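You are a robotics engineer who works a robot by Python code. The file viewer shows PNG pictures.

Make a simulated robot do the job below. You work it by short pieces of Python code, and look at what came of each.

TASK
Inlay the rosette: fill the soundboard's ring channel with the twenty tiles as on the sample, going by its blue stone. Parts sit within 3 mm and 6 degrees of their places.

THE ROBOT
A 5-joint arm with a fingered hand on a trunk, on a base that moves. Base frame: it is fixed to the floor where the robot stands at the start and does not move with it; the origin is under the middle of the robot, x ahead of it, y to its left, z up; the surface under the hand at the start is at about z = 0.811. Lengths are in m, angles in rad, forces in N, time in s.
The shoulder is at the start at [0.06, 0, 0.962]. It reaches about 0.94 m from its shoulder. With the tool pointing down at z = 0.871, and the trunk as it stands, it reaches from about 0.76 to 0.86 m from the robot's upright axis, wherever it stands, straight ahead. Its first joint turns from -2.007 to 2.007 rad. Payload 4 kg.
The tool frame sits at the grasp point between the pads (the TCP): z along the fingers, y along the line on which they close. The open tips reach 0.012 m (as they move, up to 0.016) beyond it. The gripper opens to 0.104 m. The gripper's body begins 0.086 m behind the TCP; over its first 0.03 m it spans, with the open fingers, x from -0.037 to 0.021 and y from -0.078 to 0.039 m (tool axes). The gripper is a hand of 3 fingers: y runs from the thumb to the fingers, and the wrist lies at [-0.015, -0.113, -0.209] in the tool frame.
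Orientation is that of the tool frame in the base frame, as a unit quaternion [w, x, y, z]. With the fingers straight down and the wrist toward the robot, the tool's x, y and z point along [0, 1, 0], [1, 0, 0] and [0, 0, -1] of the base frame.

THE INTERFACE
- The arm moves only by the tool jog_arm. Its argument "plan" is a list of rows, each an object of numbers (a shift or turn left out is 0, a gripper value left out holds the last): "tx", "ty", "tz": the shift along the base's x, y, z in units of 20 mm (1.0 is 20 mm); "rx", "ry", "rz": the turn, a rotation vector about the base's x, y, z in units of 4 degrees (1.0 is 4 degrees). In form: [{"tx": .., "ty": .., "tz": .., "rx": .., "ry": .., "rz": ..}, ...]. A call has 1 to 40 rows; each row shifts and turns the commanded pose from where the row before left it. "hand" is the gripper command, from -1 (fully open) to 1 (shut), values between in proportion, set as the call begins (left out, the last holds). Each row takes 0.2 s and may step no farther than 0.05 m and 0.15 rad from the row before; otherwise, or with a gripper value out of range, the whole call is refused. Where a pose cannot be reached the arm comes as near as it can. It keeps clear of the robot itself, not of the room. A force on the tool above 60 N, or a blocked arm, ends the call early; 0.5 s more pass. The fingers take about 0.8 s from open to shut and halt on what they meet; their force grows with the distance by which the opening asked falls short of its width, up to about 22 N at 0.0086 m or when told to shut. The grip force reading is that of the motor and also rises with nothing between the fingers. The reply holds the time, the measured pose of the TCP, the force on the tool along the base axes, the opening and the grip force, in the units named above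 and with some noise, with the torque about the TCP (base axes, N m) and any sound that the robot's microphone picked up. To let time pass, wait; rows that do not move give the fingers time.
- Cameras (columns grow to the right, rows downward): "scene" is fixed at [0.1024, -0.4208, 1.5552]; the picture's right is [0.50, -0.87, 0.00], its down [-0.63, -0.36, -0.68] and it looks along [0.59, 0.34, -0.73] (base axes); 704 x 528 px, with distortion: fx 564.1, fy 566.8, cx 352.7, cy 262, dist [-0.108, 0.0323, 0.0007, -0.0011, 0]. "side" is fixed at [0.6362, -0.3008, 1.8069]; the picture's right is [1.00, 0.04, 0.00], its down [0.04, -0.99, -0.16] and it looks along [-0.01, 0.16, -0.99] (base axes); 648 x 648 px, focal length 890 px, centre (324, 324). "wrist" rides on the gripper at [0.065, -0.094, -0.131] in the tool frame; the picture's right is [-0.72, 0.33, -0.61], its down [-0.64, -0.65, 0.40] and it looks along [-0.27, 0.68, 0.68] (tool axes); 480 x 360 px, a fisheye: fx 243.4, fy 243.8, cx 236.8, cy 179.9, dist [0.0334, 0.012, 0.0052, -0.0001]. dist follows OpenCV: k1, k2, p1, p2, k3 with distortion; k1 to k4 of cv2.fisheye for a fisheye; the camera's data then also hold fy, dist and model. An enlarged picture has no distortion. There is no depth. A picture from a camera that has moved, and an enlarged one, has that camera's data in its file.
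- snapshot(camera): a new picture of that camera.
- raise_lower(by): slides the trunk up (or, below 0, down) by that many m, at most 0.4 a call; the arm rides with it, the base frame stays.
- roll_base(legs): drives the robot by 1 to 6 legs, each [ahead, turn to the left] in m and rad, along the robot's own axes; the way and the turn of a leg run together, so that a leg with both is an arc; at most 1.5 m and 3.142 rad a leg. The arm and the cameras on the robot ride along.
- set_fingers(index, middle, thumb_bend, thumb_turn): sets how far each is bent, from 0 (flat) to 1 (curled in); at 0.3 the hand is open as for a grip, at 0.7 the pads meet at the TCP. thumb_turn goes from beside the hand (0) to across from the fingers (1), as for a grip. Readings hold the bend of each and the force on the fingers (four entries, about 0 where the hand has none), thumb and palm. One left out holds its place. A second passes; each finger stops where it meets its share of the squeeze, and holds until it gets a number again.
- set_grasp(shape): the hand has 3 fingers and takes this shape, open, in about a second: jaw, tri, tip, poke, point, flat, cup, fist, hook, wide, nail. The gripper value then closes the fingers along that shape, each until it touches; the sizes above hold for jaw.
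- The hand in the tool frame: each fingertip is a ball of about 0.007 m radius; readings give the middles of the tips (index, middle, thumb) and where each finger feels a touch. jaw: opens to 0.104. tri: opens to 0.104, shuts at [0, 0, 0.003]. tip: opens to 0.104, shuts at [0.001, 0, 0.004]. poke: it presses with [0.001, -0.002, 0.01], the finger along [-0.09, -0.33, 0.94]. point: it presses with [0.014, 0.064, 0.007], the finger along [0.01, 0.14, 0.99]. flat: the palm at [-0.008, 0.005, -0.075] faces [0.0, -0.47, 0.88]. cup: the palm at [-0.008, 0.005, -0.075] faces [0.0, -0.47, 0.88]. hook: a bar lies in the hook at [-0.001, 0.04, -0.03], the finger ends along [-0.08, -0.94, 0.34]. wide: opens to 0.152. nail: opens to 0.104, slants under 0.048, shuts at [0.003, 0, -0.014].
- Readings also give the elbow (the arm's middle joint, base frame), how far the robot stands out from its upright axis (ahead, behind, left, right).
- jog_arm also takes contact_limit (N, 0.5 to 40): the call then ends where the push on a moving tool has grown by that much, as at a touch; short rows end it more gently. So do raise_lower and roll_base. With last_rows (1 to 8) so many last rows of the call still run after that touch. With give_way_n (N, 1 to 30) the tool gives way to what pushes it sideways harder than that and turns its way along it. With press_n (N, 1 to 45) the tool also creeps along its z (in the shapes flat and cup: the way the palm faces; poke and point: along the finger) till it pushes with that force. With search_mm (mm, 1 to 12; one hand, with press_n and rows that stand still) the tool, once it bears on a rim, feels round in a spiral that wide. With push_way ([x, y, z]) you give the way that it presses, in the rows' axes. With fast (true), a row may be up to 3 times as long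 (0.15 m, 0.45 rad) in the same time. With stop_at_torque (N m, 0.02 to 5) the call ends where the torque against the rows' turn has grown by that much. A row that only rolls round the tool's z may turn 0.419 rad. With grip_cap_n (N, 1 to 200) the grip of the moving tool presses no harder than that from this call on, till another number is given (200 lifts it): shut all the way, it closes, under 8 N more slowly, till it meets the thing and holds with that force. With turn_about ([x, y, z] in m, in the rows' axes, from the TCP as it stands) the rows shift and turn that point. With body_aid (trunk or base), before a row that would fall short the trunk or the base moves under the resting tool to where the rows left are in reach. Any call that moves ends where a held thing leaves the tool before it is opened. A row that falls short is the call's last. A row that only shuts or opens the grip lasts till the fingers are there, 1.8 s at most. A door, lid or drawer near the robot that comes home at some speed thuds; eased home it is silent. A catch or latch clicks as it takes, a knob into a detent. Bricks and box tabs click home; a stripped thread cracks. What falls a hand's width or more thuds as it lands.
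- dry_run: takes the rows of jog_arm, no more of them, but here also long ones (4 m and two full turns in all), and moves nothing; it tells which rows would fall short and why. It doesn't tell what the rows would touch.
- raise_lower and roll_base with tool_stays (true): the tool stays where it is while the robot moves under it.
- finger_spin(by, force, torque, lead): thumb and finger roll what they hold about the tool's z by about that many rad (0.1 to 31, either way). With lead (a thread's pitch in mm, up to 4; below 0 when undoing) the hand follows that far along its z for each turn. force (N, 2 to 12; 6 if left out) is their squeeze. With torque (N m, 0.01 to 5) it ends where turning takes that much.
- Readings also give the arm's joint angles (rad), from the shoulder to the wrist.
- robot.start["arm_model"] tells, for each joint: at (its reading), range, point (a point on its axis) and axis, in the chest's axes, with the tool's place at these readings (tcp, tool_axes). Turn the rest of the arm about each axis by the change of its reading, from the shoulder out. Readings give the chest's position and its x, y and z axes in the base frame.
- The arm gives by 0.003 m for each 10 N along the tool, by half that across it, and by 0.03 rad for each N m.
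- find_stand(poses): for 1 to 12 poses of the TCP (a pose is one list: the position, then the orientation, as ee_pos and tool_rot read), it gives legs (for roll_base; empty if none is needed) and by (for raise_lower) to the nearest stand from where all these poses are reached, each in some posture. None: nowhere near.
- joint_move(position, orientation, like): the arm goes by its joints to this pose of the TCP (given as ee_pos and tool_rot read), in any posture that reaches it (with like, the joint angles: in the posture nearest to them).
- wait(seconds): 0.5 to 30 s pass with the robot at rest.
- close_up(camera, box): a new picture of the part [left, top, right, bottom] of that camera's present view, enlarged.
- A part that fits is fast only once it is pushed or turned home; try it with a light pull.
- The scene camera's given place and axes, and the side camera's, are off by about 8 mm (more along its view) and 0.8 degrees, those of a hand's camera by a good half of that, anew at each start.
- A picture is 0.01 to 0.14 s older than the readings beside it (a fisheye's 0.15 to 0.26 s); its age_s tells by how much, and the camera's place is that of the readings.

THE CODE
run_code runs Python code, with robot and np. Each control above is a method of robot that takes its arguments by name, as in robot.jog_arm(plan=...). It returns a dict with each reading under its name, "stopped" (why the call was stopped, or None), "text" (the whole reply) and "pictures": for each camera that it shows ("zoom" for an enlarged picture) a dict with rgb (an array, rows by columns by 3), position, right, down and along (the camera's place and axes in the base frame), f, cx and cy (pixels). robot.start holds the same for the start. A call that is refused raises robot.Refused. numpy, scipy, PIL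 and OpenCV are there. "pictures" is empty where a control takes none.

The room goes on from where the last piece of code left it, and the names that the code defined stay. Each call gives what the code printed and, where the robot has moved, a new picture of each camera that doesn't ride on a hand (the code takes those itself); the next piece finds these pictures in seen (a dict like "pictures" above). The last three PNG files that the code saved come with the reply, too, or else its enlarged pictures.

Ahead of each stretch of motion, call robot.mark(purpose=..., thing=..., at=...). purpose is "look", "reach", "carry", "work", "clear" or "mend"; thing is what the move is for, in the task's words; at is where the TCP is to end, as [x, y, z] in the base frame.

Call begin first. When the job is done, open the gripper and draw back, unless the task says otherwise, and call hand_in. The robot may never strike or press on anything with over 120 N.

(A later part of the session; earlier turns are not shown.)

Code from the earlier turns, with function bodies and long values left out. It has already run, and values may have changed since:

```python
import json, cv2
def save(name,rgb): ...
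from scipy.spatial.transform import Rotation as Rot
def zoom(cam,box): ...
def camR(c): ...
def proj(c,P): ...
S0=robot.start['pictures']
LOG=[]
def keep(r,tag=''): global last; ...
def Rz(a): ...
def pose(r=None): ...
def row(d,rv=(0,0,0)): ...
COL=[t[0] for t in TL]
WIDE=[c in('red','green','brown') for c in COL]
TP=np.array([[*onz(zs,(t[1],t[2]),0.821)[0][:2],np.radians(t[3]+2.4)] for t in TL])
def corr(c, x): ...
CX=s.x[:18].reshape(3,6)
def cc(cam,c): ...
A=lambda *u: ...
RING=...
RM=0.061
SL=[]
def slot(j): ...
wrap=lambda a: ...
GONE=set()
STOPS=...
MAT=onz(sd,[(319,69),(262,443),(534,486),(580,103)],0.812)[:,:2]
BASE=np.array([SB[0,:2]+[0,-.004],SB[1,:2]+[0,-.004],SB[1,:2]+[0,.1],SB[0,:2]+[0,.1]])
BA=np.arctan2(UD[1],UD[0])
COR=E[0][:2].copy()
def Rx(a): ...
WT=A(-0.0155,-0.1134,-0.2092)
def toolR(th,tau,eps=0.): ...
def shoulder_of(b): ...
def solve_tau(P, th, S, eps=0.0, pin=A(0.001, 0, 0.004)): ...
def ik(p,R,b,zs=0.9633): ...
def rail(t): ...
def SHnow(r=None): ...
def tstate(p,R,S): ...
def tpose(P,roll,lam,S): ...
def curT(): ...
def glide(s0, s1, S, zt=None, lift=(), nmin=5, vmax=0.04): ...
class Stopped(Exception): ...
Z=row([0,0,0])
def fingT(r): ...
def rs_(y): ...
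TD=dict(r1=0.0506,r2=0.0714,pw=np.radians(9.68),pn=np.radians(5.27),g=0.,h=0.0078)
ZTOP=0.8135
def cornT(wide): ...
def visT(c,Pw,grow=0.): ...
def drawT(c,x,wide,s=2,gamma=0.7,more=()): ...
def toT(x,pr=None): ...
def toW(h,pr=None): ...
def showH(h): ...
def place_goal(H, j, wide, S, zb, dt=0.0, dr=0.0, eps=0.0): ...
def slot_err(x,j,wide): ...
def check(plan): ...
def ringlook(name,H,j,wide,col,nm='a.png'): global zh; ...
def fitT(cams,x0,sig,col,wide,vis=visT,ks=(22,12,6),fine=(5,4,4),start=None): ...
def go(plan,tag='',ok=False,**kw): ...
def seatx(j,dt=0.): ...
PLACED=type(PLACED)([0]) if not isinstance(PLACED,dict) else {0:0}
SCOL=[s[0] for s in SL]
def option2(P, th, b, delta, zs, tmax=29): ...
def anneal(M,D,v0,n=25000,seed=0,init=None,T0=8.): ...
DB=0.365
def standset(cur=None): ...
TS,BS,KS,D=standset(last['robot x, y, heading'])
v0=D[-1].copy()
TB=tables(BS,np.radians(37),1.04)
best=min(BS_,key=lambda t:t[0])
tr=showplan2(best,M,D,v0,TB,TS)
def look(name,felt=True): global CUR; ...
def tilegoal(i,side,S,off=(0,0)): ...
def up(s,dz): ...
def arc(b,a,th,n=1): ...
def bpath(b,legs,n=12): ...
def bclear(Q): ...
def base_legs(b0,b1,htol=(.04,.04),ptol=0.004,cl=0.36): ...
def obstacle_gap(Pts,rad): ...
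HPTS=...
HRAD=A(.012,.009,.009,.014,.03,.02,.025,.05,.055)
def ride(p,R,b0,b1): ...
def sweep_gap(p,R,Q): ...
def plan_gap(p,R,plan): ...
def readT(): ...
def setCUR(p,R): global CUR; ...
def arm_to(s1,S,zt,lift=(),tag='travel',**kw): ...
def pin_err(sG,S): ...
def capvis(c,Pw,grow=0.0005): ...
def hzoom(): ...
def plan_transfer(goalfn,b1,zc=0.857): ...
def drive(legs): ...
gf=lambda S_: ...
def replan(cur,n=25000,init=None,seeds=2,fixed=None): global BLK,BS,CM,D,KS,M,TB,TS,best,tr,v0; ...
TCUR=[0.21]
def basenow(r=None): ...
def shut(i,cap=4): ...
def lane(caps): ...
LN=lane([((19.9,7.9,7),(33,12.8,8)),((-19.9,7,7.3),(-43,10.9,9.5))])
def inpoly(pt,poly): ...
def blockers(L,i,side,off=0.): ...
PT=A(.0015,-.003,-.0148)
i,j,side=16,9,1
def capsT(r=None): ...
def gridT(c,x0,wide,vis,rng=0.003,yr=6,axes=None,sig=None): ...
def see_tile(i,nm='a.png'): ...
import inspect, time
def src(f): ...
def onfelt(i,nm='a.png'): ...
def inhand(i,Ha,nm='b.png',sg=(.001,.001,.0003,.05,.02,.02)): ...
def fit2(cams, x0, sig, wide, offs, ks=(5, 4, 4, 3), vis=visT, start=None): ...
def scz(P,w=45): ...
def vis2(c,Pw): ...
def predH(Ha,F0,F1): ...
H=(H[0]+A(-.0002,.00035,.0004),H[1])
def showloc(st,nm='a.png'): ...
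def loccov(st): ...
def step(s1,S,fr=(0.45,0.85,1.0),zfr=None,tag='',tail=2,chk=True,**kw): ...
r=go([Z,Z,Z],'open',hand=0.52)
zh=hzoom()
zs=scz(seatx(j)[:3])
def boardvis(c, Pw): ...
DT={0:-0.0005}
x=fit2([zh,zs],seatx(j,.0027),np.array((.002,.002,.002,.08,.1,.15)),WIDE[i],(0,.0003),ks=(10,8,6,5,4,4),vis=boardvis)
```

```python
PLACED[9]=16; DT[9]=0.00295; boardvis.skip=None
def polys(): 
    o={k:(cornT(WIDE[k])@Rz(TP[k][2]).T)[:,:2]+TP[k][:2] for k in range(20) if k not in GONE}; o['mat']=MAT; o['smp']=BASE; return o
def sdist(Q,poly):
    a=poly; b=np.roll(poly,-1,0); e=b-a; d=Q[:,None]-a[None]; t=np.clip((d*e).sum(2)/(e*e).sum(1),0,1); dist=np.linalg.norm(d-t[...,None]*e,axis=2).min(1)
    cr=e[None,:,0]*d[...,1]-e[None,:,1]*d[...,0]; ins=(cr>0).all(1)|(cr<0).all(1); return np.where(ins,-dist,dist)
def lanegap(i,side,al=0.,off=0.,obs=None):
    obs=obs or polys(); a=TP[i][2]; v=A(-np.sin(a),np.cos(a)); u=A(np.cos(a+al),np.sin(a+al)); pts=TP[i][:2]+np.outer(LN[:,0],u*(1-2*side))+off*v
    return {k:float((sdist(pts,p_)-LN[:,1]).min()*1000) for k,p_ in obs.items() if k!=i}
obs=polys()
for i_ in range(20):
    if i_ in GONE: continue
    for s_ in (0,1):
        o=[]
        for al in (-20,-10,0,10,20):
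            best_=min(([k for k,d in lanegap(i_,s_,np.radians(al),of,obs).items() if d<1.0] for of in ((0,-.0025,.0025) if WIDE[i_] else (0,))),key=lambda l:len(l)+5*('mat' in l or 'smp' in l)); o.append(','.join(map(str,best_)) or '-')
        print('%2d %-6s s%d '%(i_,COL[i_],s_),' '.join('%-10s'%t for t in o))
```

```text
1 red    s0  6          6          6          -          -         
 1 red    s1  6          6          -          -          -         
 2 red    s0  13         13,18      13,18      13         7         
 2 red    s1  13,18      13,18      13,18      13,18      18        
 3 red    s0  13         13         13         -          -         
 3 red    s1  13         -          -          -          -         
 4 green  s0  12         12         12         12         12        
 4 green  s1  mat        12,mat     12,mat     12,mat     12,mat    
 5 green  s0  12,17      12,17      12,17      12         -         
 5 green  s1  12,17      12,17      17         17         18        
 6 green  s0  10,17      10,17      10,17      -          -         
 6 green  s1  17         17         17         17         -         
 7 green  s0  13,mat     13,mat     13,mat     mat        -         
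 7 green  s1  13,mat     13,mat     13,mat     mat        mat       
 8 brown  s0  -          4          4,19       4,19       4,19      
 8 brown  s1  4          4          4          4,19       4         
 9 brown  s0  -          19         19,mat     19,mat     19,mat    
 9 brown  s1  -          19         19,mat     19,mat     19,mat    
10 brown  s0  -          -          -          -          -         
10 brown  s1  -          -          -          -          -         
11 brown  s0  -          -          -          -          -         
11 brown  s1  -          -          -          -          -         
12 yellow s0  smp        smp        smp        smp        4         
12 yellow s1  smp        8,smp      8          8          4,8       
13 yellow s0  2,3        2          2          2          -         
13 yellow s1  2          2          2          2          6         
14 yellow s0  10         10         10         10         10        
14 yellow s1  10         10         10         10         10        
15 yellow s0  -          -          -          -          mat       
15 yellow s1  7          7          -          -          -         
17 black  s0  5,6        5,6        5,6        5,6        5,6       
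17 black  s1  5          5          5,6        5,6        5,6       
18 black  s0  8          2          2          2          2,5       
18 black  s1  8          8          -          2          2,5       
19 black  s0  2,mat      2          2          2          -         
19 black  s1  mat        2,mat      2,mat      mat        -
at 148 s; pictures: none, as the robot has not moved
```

```python
ALS=np.arange(-25,26,5)
def gripopts(mg=1.0):
    obs=polys(); O={}
    for i in range(20):
        if i in GONE: continue
        o=[]
        for s in (0,1):
            for a,al in enumerate(ALS):
                if abs(al)>(25 if WIDE[i] else 10): continue
                sets=[]
                for of in ((0,-.002,.002) if WIDE[i] else (0,)):
                    B=frozenset(k for k,d in lanegap(i,s,np.radians(al),of,obs).items() if d<mg)
                    if 'mat' in B or 'smp' in B or any(b<=B for b,_ in sets): continue
                    sets.append((B,of))
                o+=[(s,a,of,B) for B,of in sets]
        O[i]=o
    return O
def tables2(BS,zs,keepS=None):
    out=[]
    for poses,z,skip in ((TP,ZTOP,GONE),([slot(j) for j in range(20)],RING['z']+.008,PLACED)):
        T=np.full((20,2,len(ALS),len(BS)),np.nan); F=np.zeros(T.shape,bool)
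        for i,pz in enumerate(poses):
            if i in skip: continue
            for s in (0,1):
                for a,al in enumerate(ALS):
                    for k,b in enumerate(BS):
                        ps=wrap(np.arctan2(pz[1]-b[1],pz[0]-b[0])-pz[2]-np.radians(al)); 
                        if abs(np.sin(ps))>0.8: continue
                        o=option2(A(pz[0],pz[1],z),pz[2]+s*np.pi+np.radians(al),b,np.radians(37),zs)
                        if o: T[i,s,a,k],F[i,s,a,k]=o
        out+=[T,F]
    return out
PAR=dict(al=11.,dmax=16,dt=6.)
def taskM(i,j,gone):
    key=(i,j,frozenset(gone)&RELV[i]); m=MC.get(key)
    if m is None:
        Tp,Fp,Ts,Fs=TB; cs=[]; idx=[]
        for n,(s,a,of,B) in enumerate(GO[i]):
            if not B<=key[2]: continue
            x,y=Tp[i,s,a][:,None],Ts[j,s,a][None]; dt=abs(x-y)*(1.0 if WIDE[i] else 0.85)
            c=(x/14)**2+(y/17)**2+(dt/PAR['dt'])**2+np.where(dt>PAR['dmax'],1e3,0)+3.5*Fp[i,s,a][:,None]+4*Fs[j,s,a][None]+D+(ALS[a]/(PAR['al'] if WIDE[i] else 7))**2+0.4*(of!=0)
            cs.append(np.nan_to_num(c,nan=1e3)); idx.append(n)
        if cs: cs=np.array(cs); m=(cs.min(0).astype(np.float32),np.array(idx)[cs.argmin(0)])
        else: m=((D+100).astype(np.float32),np.zeros(D.shape,int))
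        m=(np.minimum(m[0],D+150).astype(np.float32),m[1]); MC[key]=m
    return m
def between(order):
    done=set(PLACED); c=0
    for j in order:
        q=j//5; l=(j%5==0 or j-1 in done); r_=(j%5==4 or j+1 in done); n=sum(k in done for k in range(5*q,5*q+5))
        if l and r_ and n<4: c+=6
        if l and r_ and n==4 and SCOL[j] in('black','yellow'): c+=1.5
        if not l and not r_: c+=3
        done.add(j)
    return c
def seqcost(order,asg,M,D,v0,trace=False):
    v=v0; bt=[]; gone=set(GONE); pen=between(order)
    for j in order:
        i=asg[j]; m=taskM(i,j,gone); gone.add(i)
        a=v[:,None]+D; u=a.min(0); b=u[:,None]+m[0]
        if trace: bt.append((a.argmin(0),b.argmin(0),m))
        v=b.min(0)
    if not trace: return float(v.min())+pen
    k=v.argmin(); out=[]
    for j,(a,b,m) in zip(order[::-1],bt[::-1]):
        kp=b[k]; out.append((asg[j],j,GO[asg[j]][int(m[1][kp,k])],int(kp),int(k))); k=a[kp]
    return out[::-1]
class MM:
    def __getitem__(s,k): return taskM(k[0],k[1],range(20))
def showplan3(best):
    tr=seqcost(best[1],best[2],None,D,v0,True); ks=[k for t in tr for k in t[3:]]; d=np.abs(np.diff(TS[ks]))
    print('cost %.1f moves %d dist %.2f'%(best[0],(np.diff(ks)!=0).sum(),d.sum()))
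    for i,j,(s,a,of,B),kp,k in tr: print(' tile %2d %-6s slot %2d s%d al %3d off %2.0f  t %5.2f%s tau %4.0f%s -> t %5.2f%s tau %4.0f%s'%(i,COL[i],j,s,ALS[a],of*1000,TS[kp],' TC'[KS[kp]],TB[0][i,s,a,kp],'F' if TB[1][i,s,a,kp] else ' ',TS[k],' TC'[KS[k]],TB[2][j,s,a,k],'F' if TB[3][j,s,a,k] else ' '))
    return tr
def replan(cur,n=20000,init=None,seeds=2,zs=None,show=True):
    global TS,BS,KS,D,v0,TB,tr,best,GO,RELV,MC
    TS,BS,KS,D=standset(cur); tcur=TCUR[0]; dd=abs(TS-tcur); D[-1]=2.5+dd/0.22+1.5*(KS==1)+1.0*(TS*tcur<0); D[-1,-1]=0; TS[-1]=tcur; v0=D[-1].copy()
    TB=tables2(BS,zs or SHnow()[2]); GO=gripopts(); RELV={i:frozenset().union(*[o[3] for o in GO[i]]) for i in GO}; MC={}
    if init: init=([j for j in init[1] if j not in PLACED],{j:i for j,i in init[2].items() if j not in PLACED})
    c=[anneal(MM(),D,v0,n=n,seed=s) for s in range(seeds)]+([anneal(MM(),D,v0,n=n,init=init,T0=3.)] if init else [])
    best=min(c,key=lambda t:t[0]); print([round(b[0],1) for b in c])
    if show: tr=showplan3(best)
t0=time.time(); best0=best; print(TCUR); replan(basenow(),n=15000,init=best0,seeds=1,zs=1.12); print(time.time()-t0)
```

```text
[0.21]
[174.2, 174.9]
cost 174.2 moves 17 dist 10.59
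 tile  9 brown  slot  4 s0 al -15 off  0  t  0.21C tau    9  -> t -0.54  tau   12 
 tile  7 green  slot  8 s0 al  20 off  0  t -0.54  tau   -8  -> t  0.54T tau  -12F
 tile 15 yellow slot  5 s0 al   5 off  0  t  0.54T tau   14  -> t -0.51  tau   15 
 tile  8 brown  slot 19 s0 al -25 off -2  t -0.27  tau   -6  -> t  0.09  tau   -6 
 tile  2 red    slot 18 s0 al  20 off -2  t  0.09  tau  -17  -> t  0.54T tau  -20 
 tile 12 yellow slot 14 s1 al   0 off  0  t  0.54T tau   -0  -> t -0.60  tau    1 
 tile 10 brown  slot 13 s1 al   5 off  0  t -0.60  tau    7F -> t -0.24  tau    8 
 tile 19 black  slot 12 s0 al   5 off  0  t -0.24  tau    6  -> t -0.09  tau    8F
 tile 18 black  slot  1 s0 al   0 off  0  t -0.09  tau   -1  -> t  0.00  tau   -2 
 tile 14 yellow slot 17 s0 al  -5 off  0  t  0.00  tau  -12F -> t  0.54T tau  -11 
 tile 13 yellow slot  3 s0 al   5 off  0  t  0.54T tau   12  -> t  0.00  tau   16 
 tile  3 red    slot 11 s1 al   0 off  0  t  0.00  tau    2  -> t  0.00  tau    1 
 tile  5 green  slot 10 s1 al  15 off  2  t  0.00  tau   -8  -> t  0.18  tau  -11 
 tile  6 green  slot 16 s1 al  15 off  0  t  0.18  tau    7F -> t -0.72  tau   10 
 tile  4 green  slot  2 s0 al   5 off  0  t -0.72  tau    8  -> t  0.00  tau    5 
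 tile 17 black  slot 15 s1 al  10 off  0  t  0.00  tau    7F -> t -0.72  tau    1 
 tile 11 brown  slot  6 s0 al  10 off  0  t -0.72  tau   12  -> t -0.72  tau   11 
 tile  1 red    slot  7 s1 al  -5 off  0  t -0.72  tau    1  -> t  0.60T tau   -7 
17.732691764831543
at 148 s; pictures: none, as the robot has not moved
```

```python
p,R=curT()
cw=corr(zoom('wrist',[176,150,306,280]),CX[2]+STOPS[-1]['dx']); cs=scz(p+R@A(0,-.005,-.02),45)
def gridim(c,s,gam=.5):
    im=np.clip(255*(cv2.resize(c['rgb'],None,fx=s,fy=s,interpolation=cv2.INTER_CUBIC)/255.)**gam,0,255).astype(np.uint8); return im
save('a.png',gridim(cw,2)); save('b.png',gridim(cs,2)); print(cw['rgb'].shape,cs['rgb'].shape)
```

```text
(480, 480, 3) (525, 704, 3)
at 148 s; pictures: a.png, b.png
```

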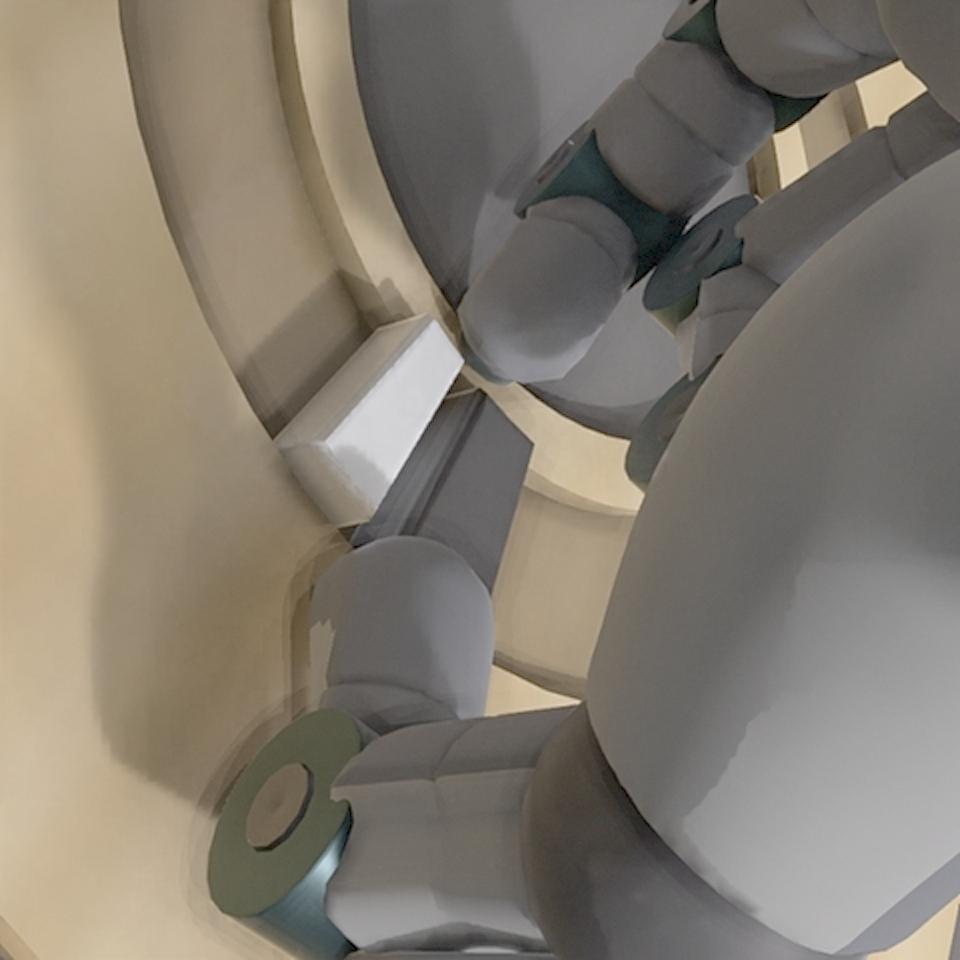

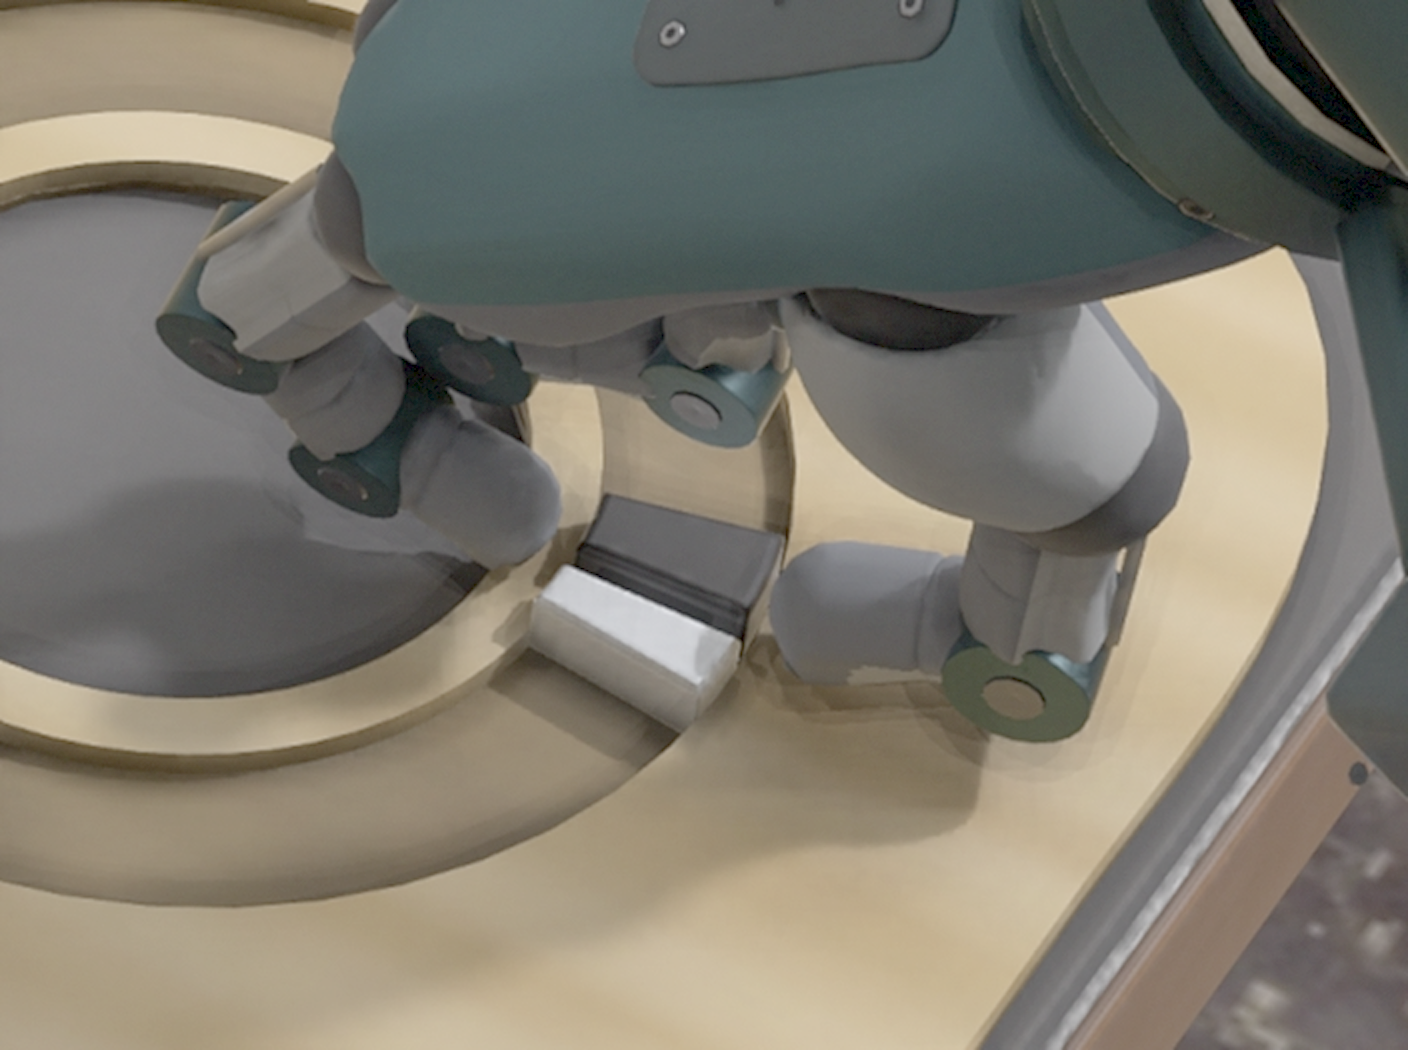

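```python
def tri2(c1,u1,c2,u2):
    A_=np.zeros((3,3)); b=np.zeros(3); rs=[]
    for c_,u in ((c1,u1),(c2,u2)):
        d=camR(c_)@A((u[0]-c_['cx'])/c_['f'],(u[1]-c_['cy'])/c_['f'],1); d/=np.linalg.norm(d); M_=np.eye(3)-np.outer(d,d); A_+=M_; b+=M_@c_['position']; rs.append((M_,c_['position']))
    X=np.linalg.solve(A_,b); return X,np.linalg.norm(rs[0][0]@(X-rs[0][1]))
for nm,u1,u2 in (('IP',(277,805),(1013,699)),('DIP',(556,163),(340,484)),('PIP',(693,5),(214,358))):
    X,e_=tri2(cw,A(*u1)/2-.25,cs,A(*u2)/2-.25); print(nm,(R.T@(X-p)*1000).round(1),'above board',round((X[2]-RING['z'])*1000,1),'err',round(e_*1000,2))
print('px/mm scene',cs['f']*2/np.linalg.norm(cs['position']-p)/1000, last['fingertips'], [(round(((p+R@np.array(t))[2]-RING['z'])*1000,1)) for t in last['fingertips']])
```

```text
IP [  9.1 -45.1 -21.6] above board 14.7 err 0.02
DIP [  8.6  34.4 -18.2] above board 9.1 err 0.07
PIP [  9.   49.3 -35.4] above board 25.5 err 0.4
px/mm scene 8.639968322859223 [[0.0031, 0.0203, -0.0147], [-0.0083, -0.0032, -0.0557], [0.0034, -0.0212, -0.0153]] [np.float64(7.1), np.float64(50.1), np.float64(8.8)]
at 148 s; pictures: none, as the robot has not moved
```

```python
EPS=np.radians(-1.5)
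res_={}
for zs_ in (1.03,1.10,1.17,1.24):
    t0=time.time(); replan(basenow(),n=30000,init=best,seeds=1,zs=zs_,show=False); res_[zs_]=best; print(zs_,round(best[0],1),round(time.time()-t0))
```

```text
[173.9, 167.2]
1.03 167.2 25
[175.5, 168.4]
1.1 168.4 26
[185.4, 176.8]
1.17 176.8 31
[189.2, 196.2]
1.24 189.2 41
at 148 s; pictures: none, as the robot has not moved
```

```python
ks=corr(zoom('side',[280,285,360,365]),CX[0]); kc=corr(zoom('scene',[330,285,410,345]),CX[1])
save('a.png',ks['rgb']); save('b.png',kc['rgb']); print(ks['rgb'].shape,kc['rgb'].shape,HPTS.shape,HRAD.shape,DB,COR,BA)
```

```text
(648, 648, 3) (525, 704, 3) (9, 3) (9,) 0.365 [ 0.3713 -0.2552] -0.10127172132593806
at 148 s; pictures: a.png, b.png
```

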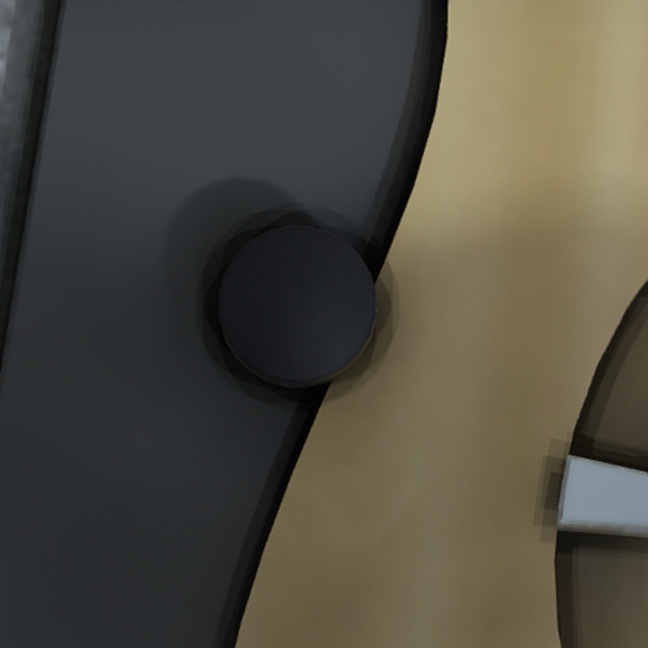

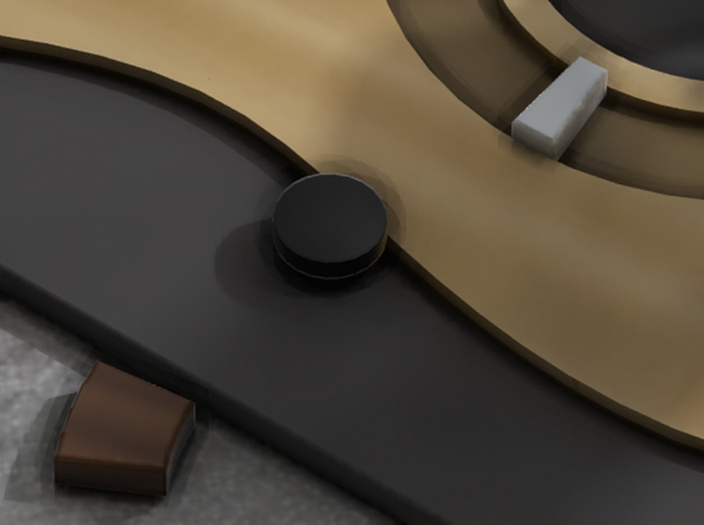

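```python
X,e_=tri2(ks,(298,303),kc,(330,218)); print(X,e_,79/ks['f']*np.linalg.norm(ks['position']-X))
k2=corr(zoom('side',[473,310,553,390]),CX[0]); save('a.png',k2['rgb'])
cS=corr(cc('side',S0['side']),CX[0])
def onzp(c_,u,z): d=camR(c_)@A((u[0]-c_['cx'])/c_['f'],(u[1]-c_['cy'])/c_['f'],1); return c_['position']+d*(z-c_['position'][2])/d[2]
KN=np.array([X,onzp(cS,(514,350),X[2]),onzp(cS,(449,92),X[2])]); print(KN,np.hypot(KN[:,0]-RING['x'],KN[:,1]-RING['y']),np.degrees(wrap(RING['a']-np.arctan2(KN[:,1]-RING['y'],KN[:,0]-RING['x'])))%360)
print([ (k,SL[k][1]) for k in range(20)]); print(HPTS,HRAD)
```

```text
[ 0.6189 -0.1381  0.8226] 5.2389339876244095e-05 0.010967999237583275
[[ 0.6189 -0.1381  0.8226]
 [ 0.8392 -0.1577  0.8226]
 [ 0.7577  0.1459  0.8226]] [0.1137 0.1118 0.3171] [280.1627  77.7217 359.3082]
[(0, 13.75), (1, 29.375), (2, 45.0), (3, 60.625), (4, 76.25), (5, 99.375), (6, 115.0), (7, 135.0), (8, 155.0), (9, 170.625), (10, 193.75), (11, 213.75), (12, 229.375), (13, 245.0), (14, 260.625), (15, 279.375), (16, 295.0), (17, 310.625), (18, 326.25), (19, 346.25)]
[[ 0.      0.      0.003 ]
 [ 0.      0.025   0.003 ]
 [ 0.     -0.025   0.003 ]
 [ 0.004   0.04   -0.03  ]
 [ 0.008   0.04   -0.08  ]
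 [ 0.     -0.045  -0.06  ]
 [ 0.065  -0.094  -0.131 ]
 [-0.015  -0.06   -0.14  ]
 [-0.0155 -0.1134 -0.2092]] [0.012 0.009 0.009 0.014 0.03  0.02  0.025 0.05  0.055]
at 148 s; pictures: a.png
```

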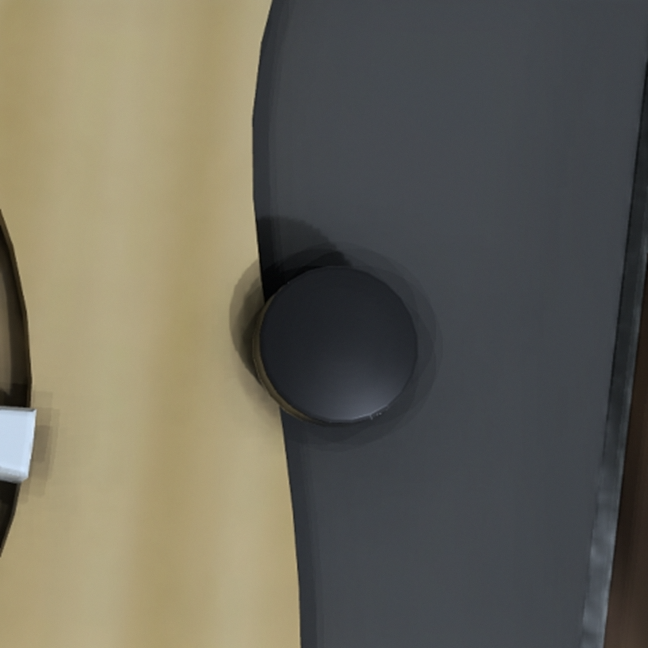

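```python
def option2(P,th,b,delta,zs,tmax=27):
    S_=shoulder_of(b); eps=EPS
    o=solve_tau(P,th,S_,eps,PT)
    if o is None or abs(o[0])>np.radians(tmax): return None
    R=toolR(th,o[0],eps)
    for dz in (0,0.035):
        q=ik(P-R@PT+[0,0,dz],R,b,zs)
        if q is None or abs(q[0])>1.91 or q[1]<-0.28 or q[2]>2.52 or abs(q[3])>1.97 or abs(q[4])>2.95 or q[5]>0.68: return None
    return np.degrees(o[0]),o[1]
t0=time.time(); replan(basenow(),n=60000,init=res_[1.03],seeds=2,zs=1.067); print(time.time()-t0)
```

```text
[192.2, 190.7, 190.7]
cost 190.7 moves 16 dist 9.66
 tile 18 black  slot 15 s1 al   0 off  0  t  0.12T tau   22F -> t -0.57  tau   20 
 tile  7 green  slot 10 s0 al  20 off  0  t -0.57  tau  -11  -> t  0.18  tau  -15F
 tile  9 brown  slot 19 s0 al -15 off  0  t  0.18  tau    2  -> t  0.18  tau   -8 
 tile  2 red    slot 18 s0 al  20 off -2  t  0.18  tau  -10  -> t  0.54T tau  -21 
 tile 13 yellow slot  5 s0 al   5 off  0  t  0.54T tau   13  -> t -0.51  tau   16 
 tile 10 brown  slot  6 s0 al  10 off  0  t -0.51  tau    7  -> t -0.72  tau   11 
 tile  1 red    slot 11 s1 al   0 off -2  t -0.72  tau   -3  -> t -0.03  tau   -1 
 tile  8 brown  slot  4 s0 al -25 off  0  t -0.03  tau   11  -> t -0.63  tau   16 
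 tile 19 black  slot  1 s0 al  -5 off  0  t -0.63  tau  -15  -> t -0.24  tau  -12 
 tile  3 red    slot  7 s1 al -10 off  0  t -0.24  tau  -12  -> t  0.48T tau  -13 
 tile 12 yellow slot 17 s1 al  -5 off  0  t  0.48T tau    1  -> t  0.48T tau  -16F
 tile 15 yellow slot  3 s0 al   5 off  0  t  0.48T tau   11  -> t  0.00  tau   16 
 tile  6 green  slot  8 s0 al   5 off  2  t  0.00  tau   -3  -> t  0.45  tau   -9F
 tile  5 green  slot 16 s1 al  15 off  2  t  0.24  tau    8  -> t -0.72  tau   11 
 tile  4 green  slot  2 s0 al   5 off  0  t -0.72  tau    9  -> t  0.00  tau    5 
 tile 17 black  slot 12 s0 al   5 off  0  t  0.00  tau    7  -> t  0.00  tau   16F
 tile 14 yellow slot 14 s1 al  -5 off  0  t  0.00  tau  -13  -> t -0.72  tau   -3 
 tile 11 brown  slot 13 s1 al  15 off  0  t -0.72  tau   16F -> t -0.06  tau   12 
84.14333891868591
at 148 s; pictures: none, as the robot has not moved
```

```python
def okq(q,m=1.): return q is not None and abs(q[0])<1.955-.035*m and q[1]>-0.314+.03*m and q[2]<2.56-.04*m and abs(q[3])<2.007-.04*m and abs(q[4])<3.0-.05*m and q[5]<0.692-.012*m
def option2(P,th,b,delta,zs,tmax=27):
    o=solve_tau(P,th,shoulder_of(b),EPS,PT)
    if o is None or abs(o[0])>np.radians(tmax): return None
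    R=toolR(th,o[0],EPS)
    for n,z_ in enumerate((zs,1.03,1.18,1.26)):
        if all(okq(ik(P-R@PT+[0,0,dz],R,b,z_)) for dz in (0,0.035)): return np.degrees(o[0]),o[1]+2*(n>0)
def tables2(BS,zs,keepS=None):
    out=[]
    for poses,z,skip in ((TP,ZTOP,GONE),([slot(j) for j in range(20)],RING['z']+.008,PLACED)):
        T=np.full((20,2,len(ALS),len(BS)),np.nan); F=np.zeros(T.shape,int)
        for i,pz in enumerate(poses):
            if i in skip: continue
            for k,b in enumerate(BS):
                key=(tuple(np.round(pz,4)),tuple(np.round(b,4)),round(zs,2),round(EPS,4))
                if key not in TCACHE:
                    t_=np.full((2,len(ALS)),np.nan); f_=np.zeros(t_.shape,int)
                    for s in (0,1):
                        for a,al in enumerate(ALS):
                            if abs(np.sin(np.arctan2(pz[1]-b[1],pz[0]-b[0])-pz[2]-np.radians(al)))>0.8: continue
                            o=option2(A(pz[0],pz[1],z),pz[2]+s*np.pi+np.radians(al),b,0,zs)
                            if o: t_[s,a],f_[s,a]=o
                    TCACHE[key]=t_,f_
                T[i,:,:,k],F[i,:,:,k]=TCACHE[key]
        out+=[T,F]
    return out
TCACHE={}
PAR.update(tp=12.,ts=16.,tpmax=20)
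def taskM(i,j,gone):
    key=(i,j,frozenset(gone)&RELV[i]); m=MC.get(key)
    if m is None:
        Tp,Fp,Ts,Fs=TB; cs=[]; idx=[]; fc=A(0,3.5,1.2,4.7)
        for n,(s,a,of,B) in enumerate(GO[i]):
            if not B<=key[2]: continue
            x,y=Tp[i,s,a][:,None],Ts[j,s,a][None]; dt=abs(x-y)*(1.0 if WIDE[i] else 0.85)
            c=(x/PAR['tp'])**2+(y/PAR['ts'])**2+(dt/PAR['dt'])**2+np.where((dt>PAR['dmax'])|(abs(x)>PAR['tpmax']),1e3,0)+fc[Fp[i,s,a]][:,None]+fc[Fs[j,s,a]][None]+D+(ALS[a]/(PAR['al'] if WIDE[i] else 7))**2+0.4*(of!=0)
            cs.append(np.nan_to_num(c,nan=1e3)); idx.append(n)
        if cs: cs=np.array(cs); m=(cs.min(0),np.array(idx)[cs.argmin(0)])
        else: m=(D+100,np.zeros(D.shape,int))
        m=(np.minimum(m[0],D+150).astype(np.float32),m[1]); MC[key]=m
    return m
def showplan3(best):
    tr=seqcost(best[1],best[2],None,D,v0,True); ks=[k for t in tr for k in t[3:]]; d=np.abs(np.diff(TS[ks])); FL=['  ','F ',' z','Fz']
    print('cost %.1f moves %d dist %.2f'%(best[0],(np.diff(ks)!=0).sum(),d.sum()))
    for i,j,(s,a,of,B),kp,k in tr: print(' tile %2d %-6s slot %2d s%d al %3d off %2.0f  t %5.2f%s tau %4.0f%s -> t %5.2f%s tau %4.0f%s'%(i,COL[i],j,s,ALS[a],of*1000,TS[kp],' TC'[KS[kp]],TB[0][i,s,a,kp],FL[TB[1][i,s,a,kp]],TS[k],' TC'[KS[k]],TB[2][j,s,a,k],FL[TB[3][j,s,a,k]]))
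    return tr
def standset(cur=None):
    T=list(np.round(np.arange(-0.72,0.46,0.03),3)); B=[rail(t) for t in T]; K=[0]*len(T)
    for t in np.round(np.arange(0.12,0.73,0.06),3): T.append(t); B.append(rail(t)+[0,0,np.radians(28+max(0,t-.54)*50)]); K.append(1)
    if cur is not None: T.append(0.21); B.append(np.array(cur)); K.append(2)
    T,B,K=np.array(T),np.array(B),np.array(K); dd=abs(T[:,None]-T[None])
    D=2.5+dd/0.22+1.5*((K[:,None]==1)*1.+(K[None]==1))*(dd>0)+1.0*((T[:,None]*T[None])<0); D[:,K==2]=500; np.fill_diagonal(D,0)
    return T,B,K,D.astype(np.float32)
t0=time.time(); replan(basenow(),n=60000,init=res_[1.03],seeds=2,zs=1.10); print(time.time()-t0)
```

```text
[174.6, 177.9, 174.6]
cost 174.6 moves 16 dist 10.17
 tile 15 yellow slot  5 s0 al   0 off  0  t  0.21C tau   -0   -> t -0.72  tau    8  
 tile 10 brown  slot  4 s0 al  -5 off  0  t -0.72  tau   -2   -> t -0.72  tau   -5  
 tile  8 brown  slot 19 s0 al -25 off -2  t -0.21  tau   -2   -> t  0.15  tau   -2  
 tile 14 yellow slot 14 s1 al   0 off  0  t  0.15  tau   -3   -> t -0.57  tau    3  
 tile  7 green  slot 10 s0 al  20 off  0  t -0.57  tau  -11   -> t  0.21  tau  -11F 
 tile  2 red    slot 18 s0 al  20 off -2  t  0.21  tau   -7   -> t  0.66T tau  -13  
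 tile 13 yellow slot  3 s0 al  10 off  0  t  0.66T tau   14   -> t  0.00  tau   12  
 tile  3 red    slot 11 s1 al   0 off  0  t  0.00  tau    2   -> t  0.00  tau    1  
 tile 18 black  slot  1 s0 al   0 off  0  t  0.00  tau    6   -> t  0.00  tau   -2  
 tile  6 green  slot  8 s0 al  10 off  0  t  0.00  tau   -7   -> t  0.48T tau  -10F 
 tile 12 yellow slot 17 s1 al  -5 off  0  t  0.48T tau    1   -> t  0.48T tau  -16F 
 tile  5 green  slot 16 s1 al  15 off  2  t  0.24  tau    8   -> t -0.72  tau   11  
 tile  4 green  slot  2 s0 al   5 off  0  t -0.72  tau    9   -> t  0.00  tau    5  
 tile 17 black  slot 15 s1 al  10 off  0  t  0.00  tau    7Fz -> t -0.60  tau    9  
 tile 19 black  slot 12 s0 al   5 off  0  t -0.15  tau   13   -> t  0.00  tau   16F 
 tile  9 brown  slot 13 s1 al -15 off  0  t  0.00  tau  -12F  -> t -0.72  tau   -8  
 tile 11 brown  slot  6 s0 al  10 off  0  t -0.72  tau   13 z -> t -0.72  tau   11  
 tile  1 red    slot  7 s1 al   0 off  0  t -0.72  tau   -3   -> t  0.72T tau   -3  
93.30553936958313
at 148 s; pictures: none, as the robot has not moved
```

```python
HPTS=np.array([[.001,-.003,-.016],[.002,.021,-.0165],[.001,.034,-.018],[.002,.049,-.035],[.008,.04,-.08],[.002,-.021,-.018],[.001,-.045,-.0216],[0,-.048,-.058],[.065,-.094,-.131],[-.015,-.06,-.14],WT,[-.01,.026,-.035]])
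HRAD=A(.009,.0075,.0075,.0095,.03,.0075,.009,.018,.025,.05,.055,.012)
OFF=A(.0017,-.0015,-.001); ZC=0.855
def overbench(W): d=W[...,:2]-COR; return np.minimum(d@[np.cos(BA),np.sin(BA)],d@[-np.sin(BA),np.cos(BA)])
def poses_of(p,R,plan):
    o=[]
    for w in plan:
        p=p+A(w['tx'],w['ty'],w['tz'])*.02; R=Rot.from_rotvec(A(w['rx'],w['ry'],w['rz'])*np.radians(4)).as_matrix()@R; o.append((p,R))
    return o
def floor_gap(p,R,plan):
    o=poses_of(p,R,plan); a=p+R@PT; b=o[-1][0]+o[-1][1]@PT; g=9
    for q,Q in o:
        c_=q+Q@PT
        if min(np.hypot(*(c_-a)[:2]),np.hypot(*(c_-b)[:2]))>0.004 or min(Rot.from_matrix(Q@R.T).magnitude(),Rot.from_matrix(Q@o[-1][1].T).magnitude())>0.1:
            X=q+HPTS@Q.T; g=min(g,(X[:,2]-HRAD-np.where(X[:,0]+HRAD>0.6,0.823,0.8135)).min())
    return g
def arm_to(s1,S,zt=ZC,lift=(),tag='travel',tail=2,dry=False,**kw):
    p,R=curT(); s0=tstate(p,R,S)
    for k in range(8):
        plan,pe=glide(s0,s1,S,zt=None if zt is None else zt+k*0.005,lift=lift); fg=floor_gap(p,R,plan)
        if fg>0.005 or zt is None: break
    g=plan_gap(p,R,plan); print('   %s rows %d gap %.3f floor %.3f'%(tag,len(plan),g,fg)); check(plan)
    if g<0.004 or fg<0.002: raise Stopped('gap %.3f floor %.3f'%(g,fg))
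    if dry: return plan
    r=go(plan+[Z]*tail,tag,**kw); setCUR(*tpose(*s1,S)); return r
def tilegoal(i,side,S,al=0.,off=0.):
    x=TP[i]; P=np.r_[x[:2],ZTOP]+Rz(x[2])@[0,off,0]; th=x[2]+side*np.pi+al
    tau,fl=solve_tau(P,th,S,EPS,PT); R=toolR(th,tau,EPS); return tstate(P-R@PT,R,S),tau
def drive(legs):
    b0=basenow(); want=bpath(b0,legs)[-1]; t0=last['clock']
    r=keep(robot.roll_base(legs=[[float(a),float(b)] for a,b in legs]),'drive'); b1=basenow()
    print('drive %.1f s'%(r['clock']-t0),b1.round(4),'off',(np.r_[(b1-want)[:2],wrap(b1[2]-want[2])]*[1000,1000,57.3]).round(1),'ff',[r['finger forces'][k] for k in(0,4)],r['stopped'] or '')
    p,R=pose(r); setCUR(p-OFF,R)
    if r['stopped']: raise Stopped(r['stopped'])
    return r
def plan_move(goalfn,b1,held,legs=None):
    b0=basenow(); S0_=SHnow(); p,R=curT(); s0=tstate(p,R,S0_)
    legs=base_legs(b0,b1) if legs is None else legs; Q=bpath(b0,legs,12); S1=shoulder_of(Q[-1]); S1[2]=S0_[2]; sT=goalfn(S1)
    loc=lambda P,b:(Rz(-b[2])@(P-[b[0],b[1],0]))[:2]
    a0,a1=loc(s0[0],Q[0]),loc(sT[0],Q[-1]); flip=abs(sT[1]-s0[1])>1.6; out=[]
    cands=[a0,a1]+[r_*A(np.cos(f),np.sin(f)) for r_ in np.arange(.42,.8,.03) for f in np.radians(np.arange(40,112,6))]
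    for n,a in enumerate(cands):
        d0,d1=np.linalg.norm(a-a0),np.linalg.norm(a-a1); f=d0/(d0+d1+1e-9)
        for f in ((0.,1.) if flip else (f,)):
            sC=(np.r_[b0[:2]+Rz(b0[2])[:2,:2]@a,ZC],s0[1]+(sT[1]-s0[1])*f,s0[2]+(sT[2]-s0[2])*f); pc,Rc=tpose(*sC,S0_)
            if not okq(ik(pc,Rc,b0,S0_[2]),.4): continue
            g,W=sweep_gap(pc,Rc,Q); ob=overbench(W).min()
            L=np.linalg.norm(np.diff(W,axis=0),axis=1).sum()*.6+d0+d1+0.06*(n>1)+(3*max(0,.03-ob) if held else 0)+(0.1*(1-f if d0>d1 else f) if flip else 0)
            if g>0.025: out.append((L,sC,g,ob,W,d0,d1))
    for L,sC,g,ob,W,d0,d1 in sorted(out,key=lambda t:t[0]):
        pc,Rc=tpose(*sC,S0_); pe,Re=ride(pc,Rc,Q[0],Q[-1]); pl,_=glide(tstate(pe,Re,S1),sT,S1,zt=ZC); pl0,_=glide(s0,sC,S0_,zt=ZC)
        if min(plan_gap(pe,Re,pl),plan_gap(p,R,pl0))>min(0.015,obstacle_gap(tpose(*sT,S1)[0]+HPTS@tpose(*sT,S1)[1].T,HRAD)-.001,obstacle_gap(p+HPTS@R.T,HRAD)-.001): break
    else: raise Stopped('no way')
    print('legs',np.round(legs,3).tolist(),'end',Q[-1].round(3),'arm before %.2f after %.2f gap %.3f over bench %.3f'%(d0,d1,g,ob),'from',W[0,:2].round(2),'to',W[-1,:2].round(2),'ik',ik(*tpose(*sT,S1),Q[-1],S1[2]).round(2))
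    return legs,sC
def rise(dzs,tag='lift',tail=0,**kw):
    p,R=curT(); r=go([row([0,0,d],[0,0,0]) for d in dzs]+[Z]*tail,tag,**kw); setCUR(p+[0,0,sum(dzs)],R); return r
def trunk(by):
    p,R=curT(); r=keep(robot.raise_lower(by=float(by)),'trunk'); print('trunk',by,r['chest position'][2],r['stopped'] or ''); setCUR(p+[0,0,by],R)
    if r['stopped']: raise Stopped(r['stopped'])
def lifts():
    z=tstate(*curT(),SHnow())[0][2]; return (0.005,0.010) if z<0.832 else ()
def move(goalfn,b1,held,mv=None,**kw):
    # base (if b1) and arm to the hover state given by goalfn
    if b1 is not None:
        legs,sC=mv or plan_move(goalfn,b1,held); S=SHnow(); s0=tstate(*curT(),S)
        if np.linalg.norm((sC[0]-s0[0])[:2])<0.004 and abs(sC[1]-s0[1])<.02:
            dz=ZC-s0[0][2]
            if dz>0.004: rise([dz*a for a in(.15,.3,.35,.2)],**kw)
        else: arm_to(sC,S,lift=lifts(),tail=0,tag='swing',**kw)
        kw={}; drive(legs)
    S=SHnow(); sT=goalfn(S); s0=tstate(*curT(),S); near=np.linalg.norm((sT[0]-s0[0])[:2])<0.03 and abs(sT[1]-s0[1])<.5 and not lifts()
    return arm_to(sT,S,zt=None if near else ZC,lift=lifts(),**kw)
HOV=0.018
def reach(i,side,al=0.,off=0.,b1=None,mv=None,hand=0.48):
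    global G; G=dict(i=i,side=side,al=np.radians(al),off=off)
    robot.mark(purpose='reach',thing=COL[i]+' tile',at=[round(TP[i][0],3),round(TP[i][1],3),0.797])
    move(lambda S:up(tilegoal(i,side,S,G['al'],off)[0],HOV),b1,False,mv,hand=hand)
    look('hover%d'%i); x=see_tile(i); G['x']=x; S=SHnow(); pin_err(tilegoal(i,side,S,G['al'],off)[0],S)
    print('   tau %.1f'%np.degrees(tilegoal(i,side,S,G['al'],off)[1]),'lanes',{k:round(d,1) for k,d in lanegap(i,side,G['al'],off).items() if d<4})
def pick(cap=5,upd=True):
    i=G['i']; S=SHnow()
    if upd: TP[i]=[G['x'][0],G['x'][1],G['x'][3]]
    sG,tau=tilegoal(i,G['side'],S,G['al'],G['off']); G['tau']=tau
    step(up(sG,0.001),S,fr=(0.7,1,1,1),zfr=(.25,.55,.85,1),tag='down',tail=0,contact_limit=4)
    r=go([Z,Z,Z],'press',press_n=3); fingT(r); look('down%d'%i); e=pin_err(sG,S); y=curT()[1][:2,1]
    if e[2]>1.0 or abs(e[:2]@[-y[1],y[0]])>(2.5 if WIDE[i] else 1.6): save('a.png',hzoom()['rgb']); raise Stopped('not down')
    grip(cap)
def grip(cap=5):
    i=G['i']; r=go([Z,Z,Z],'shut',hand=1,grip_cap_n=cap,press_n=3); fingT(r); GONE.add(i); look('shut%d'%i); Ha=onfelt(i,'x.png'); ia=cv2.imread('x.png')[...,::-1]; G['Ha']=Ha
    if not 0.014<r['grip_width']<0.0215: GONE.discard(i); raise Stopped('width')
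    robot.mark(purpose='carry',thing=COL[i]+' tile',at=G.get('at') or [round(RING['x'],3),round(RING['y'],3),0.811])
    r=rise([.004,.008,.008,.005],tail=2); fingT(r); look('lift%d'%i)
    G['H']=inhand(i,(Ha[0]+A(0,-.0004,.0006),Rx(.03)@Ha[1]),'x.png',sg=(.0004,.0004,.0006,.06,.03,.02)); save('x.png',np.hstack([ia,cv2.imread('x.png')[...,::-1]]))
def lims(j):
    q=5*(j//5); lo=-0.00031 if j%5==4 else DT[j+1]-0.00072 if j+1 in PLACED else None; hi=0.00031 if j%5==0 else DT[j-1]+0.00072 if j-1 in PLACED else None
    return lo,hi,-0.00031-0.00072*(4-j%5),0.00031+0.00072*(j%5)
def spots(j,roll):
    lo,hi,lp,hp=lims(j); a=0.004*np.tan(np.radians(max(roll,0))); b=0.004*np.tan(np.radians(max(-roll,0)))
    if lo is not None and hi is not None: m=(lo+a+hi-b)/2; return m,m,(hi-b)-(lo+a)
    if lo is not None: return lo+a+0.0015,min(lo+a+0.0003,lp+a+0.0003+0.0001*(4-j%5)),9
    if hi is not None: return hi-b-0.0015,max(hi-b-0.0003,hp-b-0.0003-0.0001*(j%5)),9
    return 0,0,9
def pgoal(S,zb,dt,dr=0.): return place_goal(G['H'],G['j'],WIDE[G['i']],S,zb,dt=dt,dr=dr,eps=G['eps'])[0]
def rollat(S): p,R=tpose(*pgoal(S,.001,0),S); return np.degrees(toW(G['H'],(p,R))[4])
def rlook(name,refit=False):
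    i,j=G['i'],G['j']; look(name,felt=False)
    if refit: G['H0']=G['H']; c_=hzoom(); x=fitT([c_],toW(G['H']),A(.0003,.0003,.00015,.03,.02,.01),COL[i],WIDE[i],ks=(),fine=(7,5,4,4),vis=lambda c,P:visT(c,P)&boardvis(c,P)); G['H']=toT(x); print('   held',showH(G['H']),fitT.info['inl'],fitT.info['n'])
    x=toW(G['H']); e={k:(v if k=='z' else float(v)) for k,v in slot_err(x,j,WIDE[i]).items()}; print('   ',e); G['e']=e; twoview(x,WIDE[i]); return e
def twoview(x,wide,nm='x.png'):
    fitT.ob=[]; a=np.arange(0,2*np.pi,.03); rim=np.vstack([np.c_[RING['x']+r_*np.cos(a),RING['y']+r_*np.sin(a),0*a+RING['z']] for r_ in(RING['ri'],RING['ro'])])
    zs=scz(x[:3]); u=(proj(zs,x[:3])[0]*3).astype(int); im=drawT(zs,x,wide,3,gamma=.6)[u[1]-340:u[1]+380,u[0]-330:u[0]+330]
    save(nm,np.hstack([drawT(hzoom(),x,wide,1.5,gamma=.6,more=[(rim,(0,0,255))]),im]))
def carry(j,b1=None,mv=None,eps=None,dr=0.):
    G['j']=j; G['eps']=np.radians(-1.5 if eps is None else eps); G['dr']=dr; t=slot(j)
    robot.mark(purpose='carry',thing=COL[G['i']]+' tile',at=[round(t[0],3),round(t[1],3),0.811])
    r=move(lambda S:pgoal(S,0.009,spots(j,rollat(S))[0],dr),b1,True,mv); fingT(r)
    rlook('hover%d'%j); S=SHnow(); print('   spots',np.round(np.array(spots(j,rollat(S)))*1000,2),'ik',ik(*tpose(*pgoal(S,0,0),S),basenow(),S[2]).round(2))
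print(lims(5),lims(8))
```

```text
(None, 0.00031, -0.00319, 0.00031) (0.0022299999999999998, None, -0.00103, 0.00247)
at 148 s; pictures: none, as the robot has not moved
```

```python
S=SHnow(); sG,tau=tilegoal(15,0,S); print(np.degrees(tau),ik(*tpose(*sG,S),basenow(),S[2]+.04).round(3))
robot.mark(purpose='clear',thing='black tile',at=[0.736,-0.229,0.852])
trunk(0.04)
reach(15,0)
```

```text
-0.24726485720991273 [-1.26   0.488  2.499 -0.518 -0.002  0.29   0.004]
trunk 0.04 1.0681 
   travel rows 7 gap 0.151 floor 0.016
Traceback (most recent call last):
  File "code176", line 79, in reach
    move(lambda S:up(tilegoal(i,side,S,G['al'],off)[0],HOV),b1,False,mv,hand=hand)
    ~~~~^^^^^^^^^^^^^^^^^^^^^^^^^^^^^^^^^^^^^^^^^^^^^^^^^^^^^^^^^^^^^^^^^^^^^^^^^^
  File "code176", line 74, in move
    return arm_to(sT,S,zt=None if near else ZC,lift=lifts(),**kw)
  File "code176", line 23, in arm_to
    g=plan_gap(p,R,plan); print('   %s rows %d gap %.3f floor %.3f'%(tag,len(plan),g,fg)); check(plan)
                                                                                           ~~~~~^^^^^^
  File "code113", line 17, in check
    if not t.startswith('every row'): raise Stopped(t)
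                                      ^^^^^^^^^^^^^^^^
Stopped: would fall short: row 3 (row 3: joint 3 at its end (1 is at the shoulder); short by 0.042 m and 0.07 rad; another posture of the arm reaches the last pose; with body_aid the robot looks for a place from which the rows are in reach)
fingertips at the last pose, as now bent (base frame): [[0.524, -0.209, 0.83], [0.54, -0.228, 0.863], [0.535, -0.247, 0.83]]
at 149 s; pictures: scene, side
```

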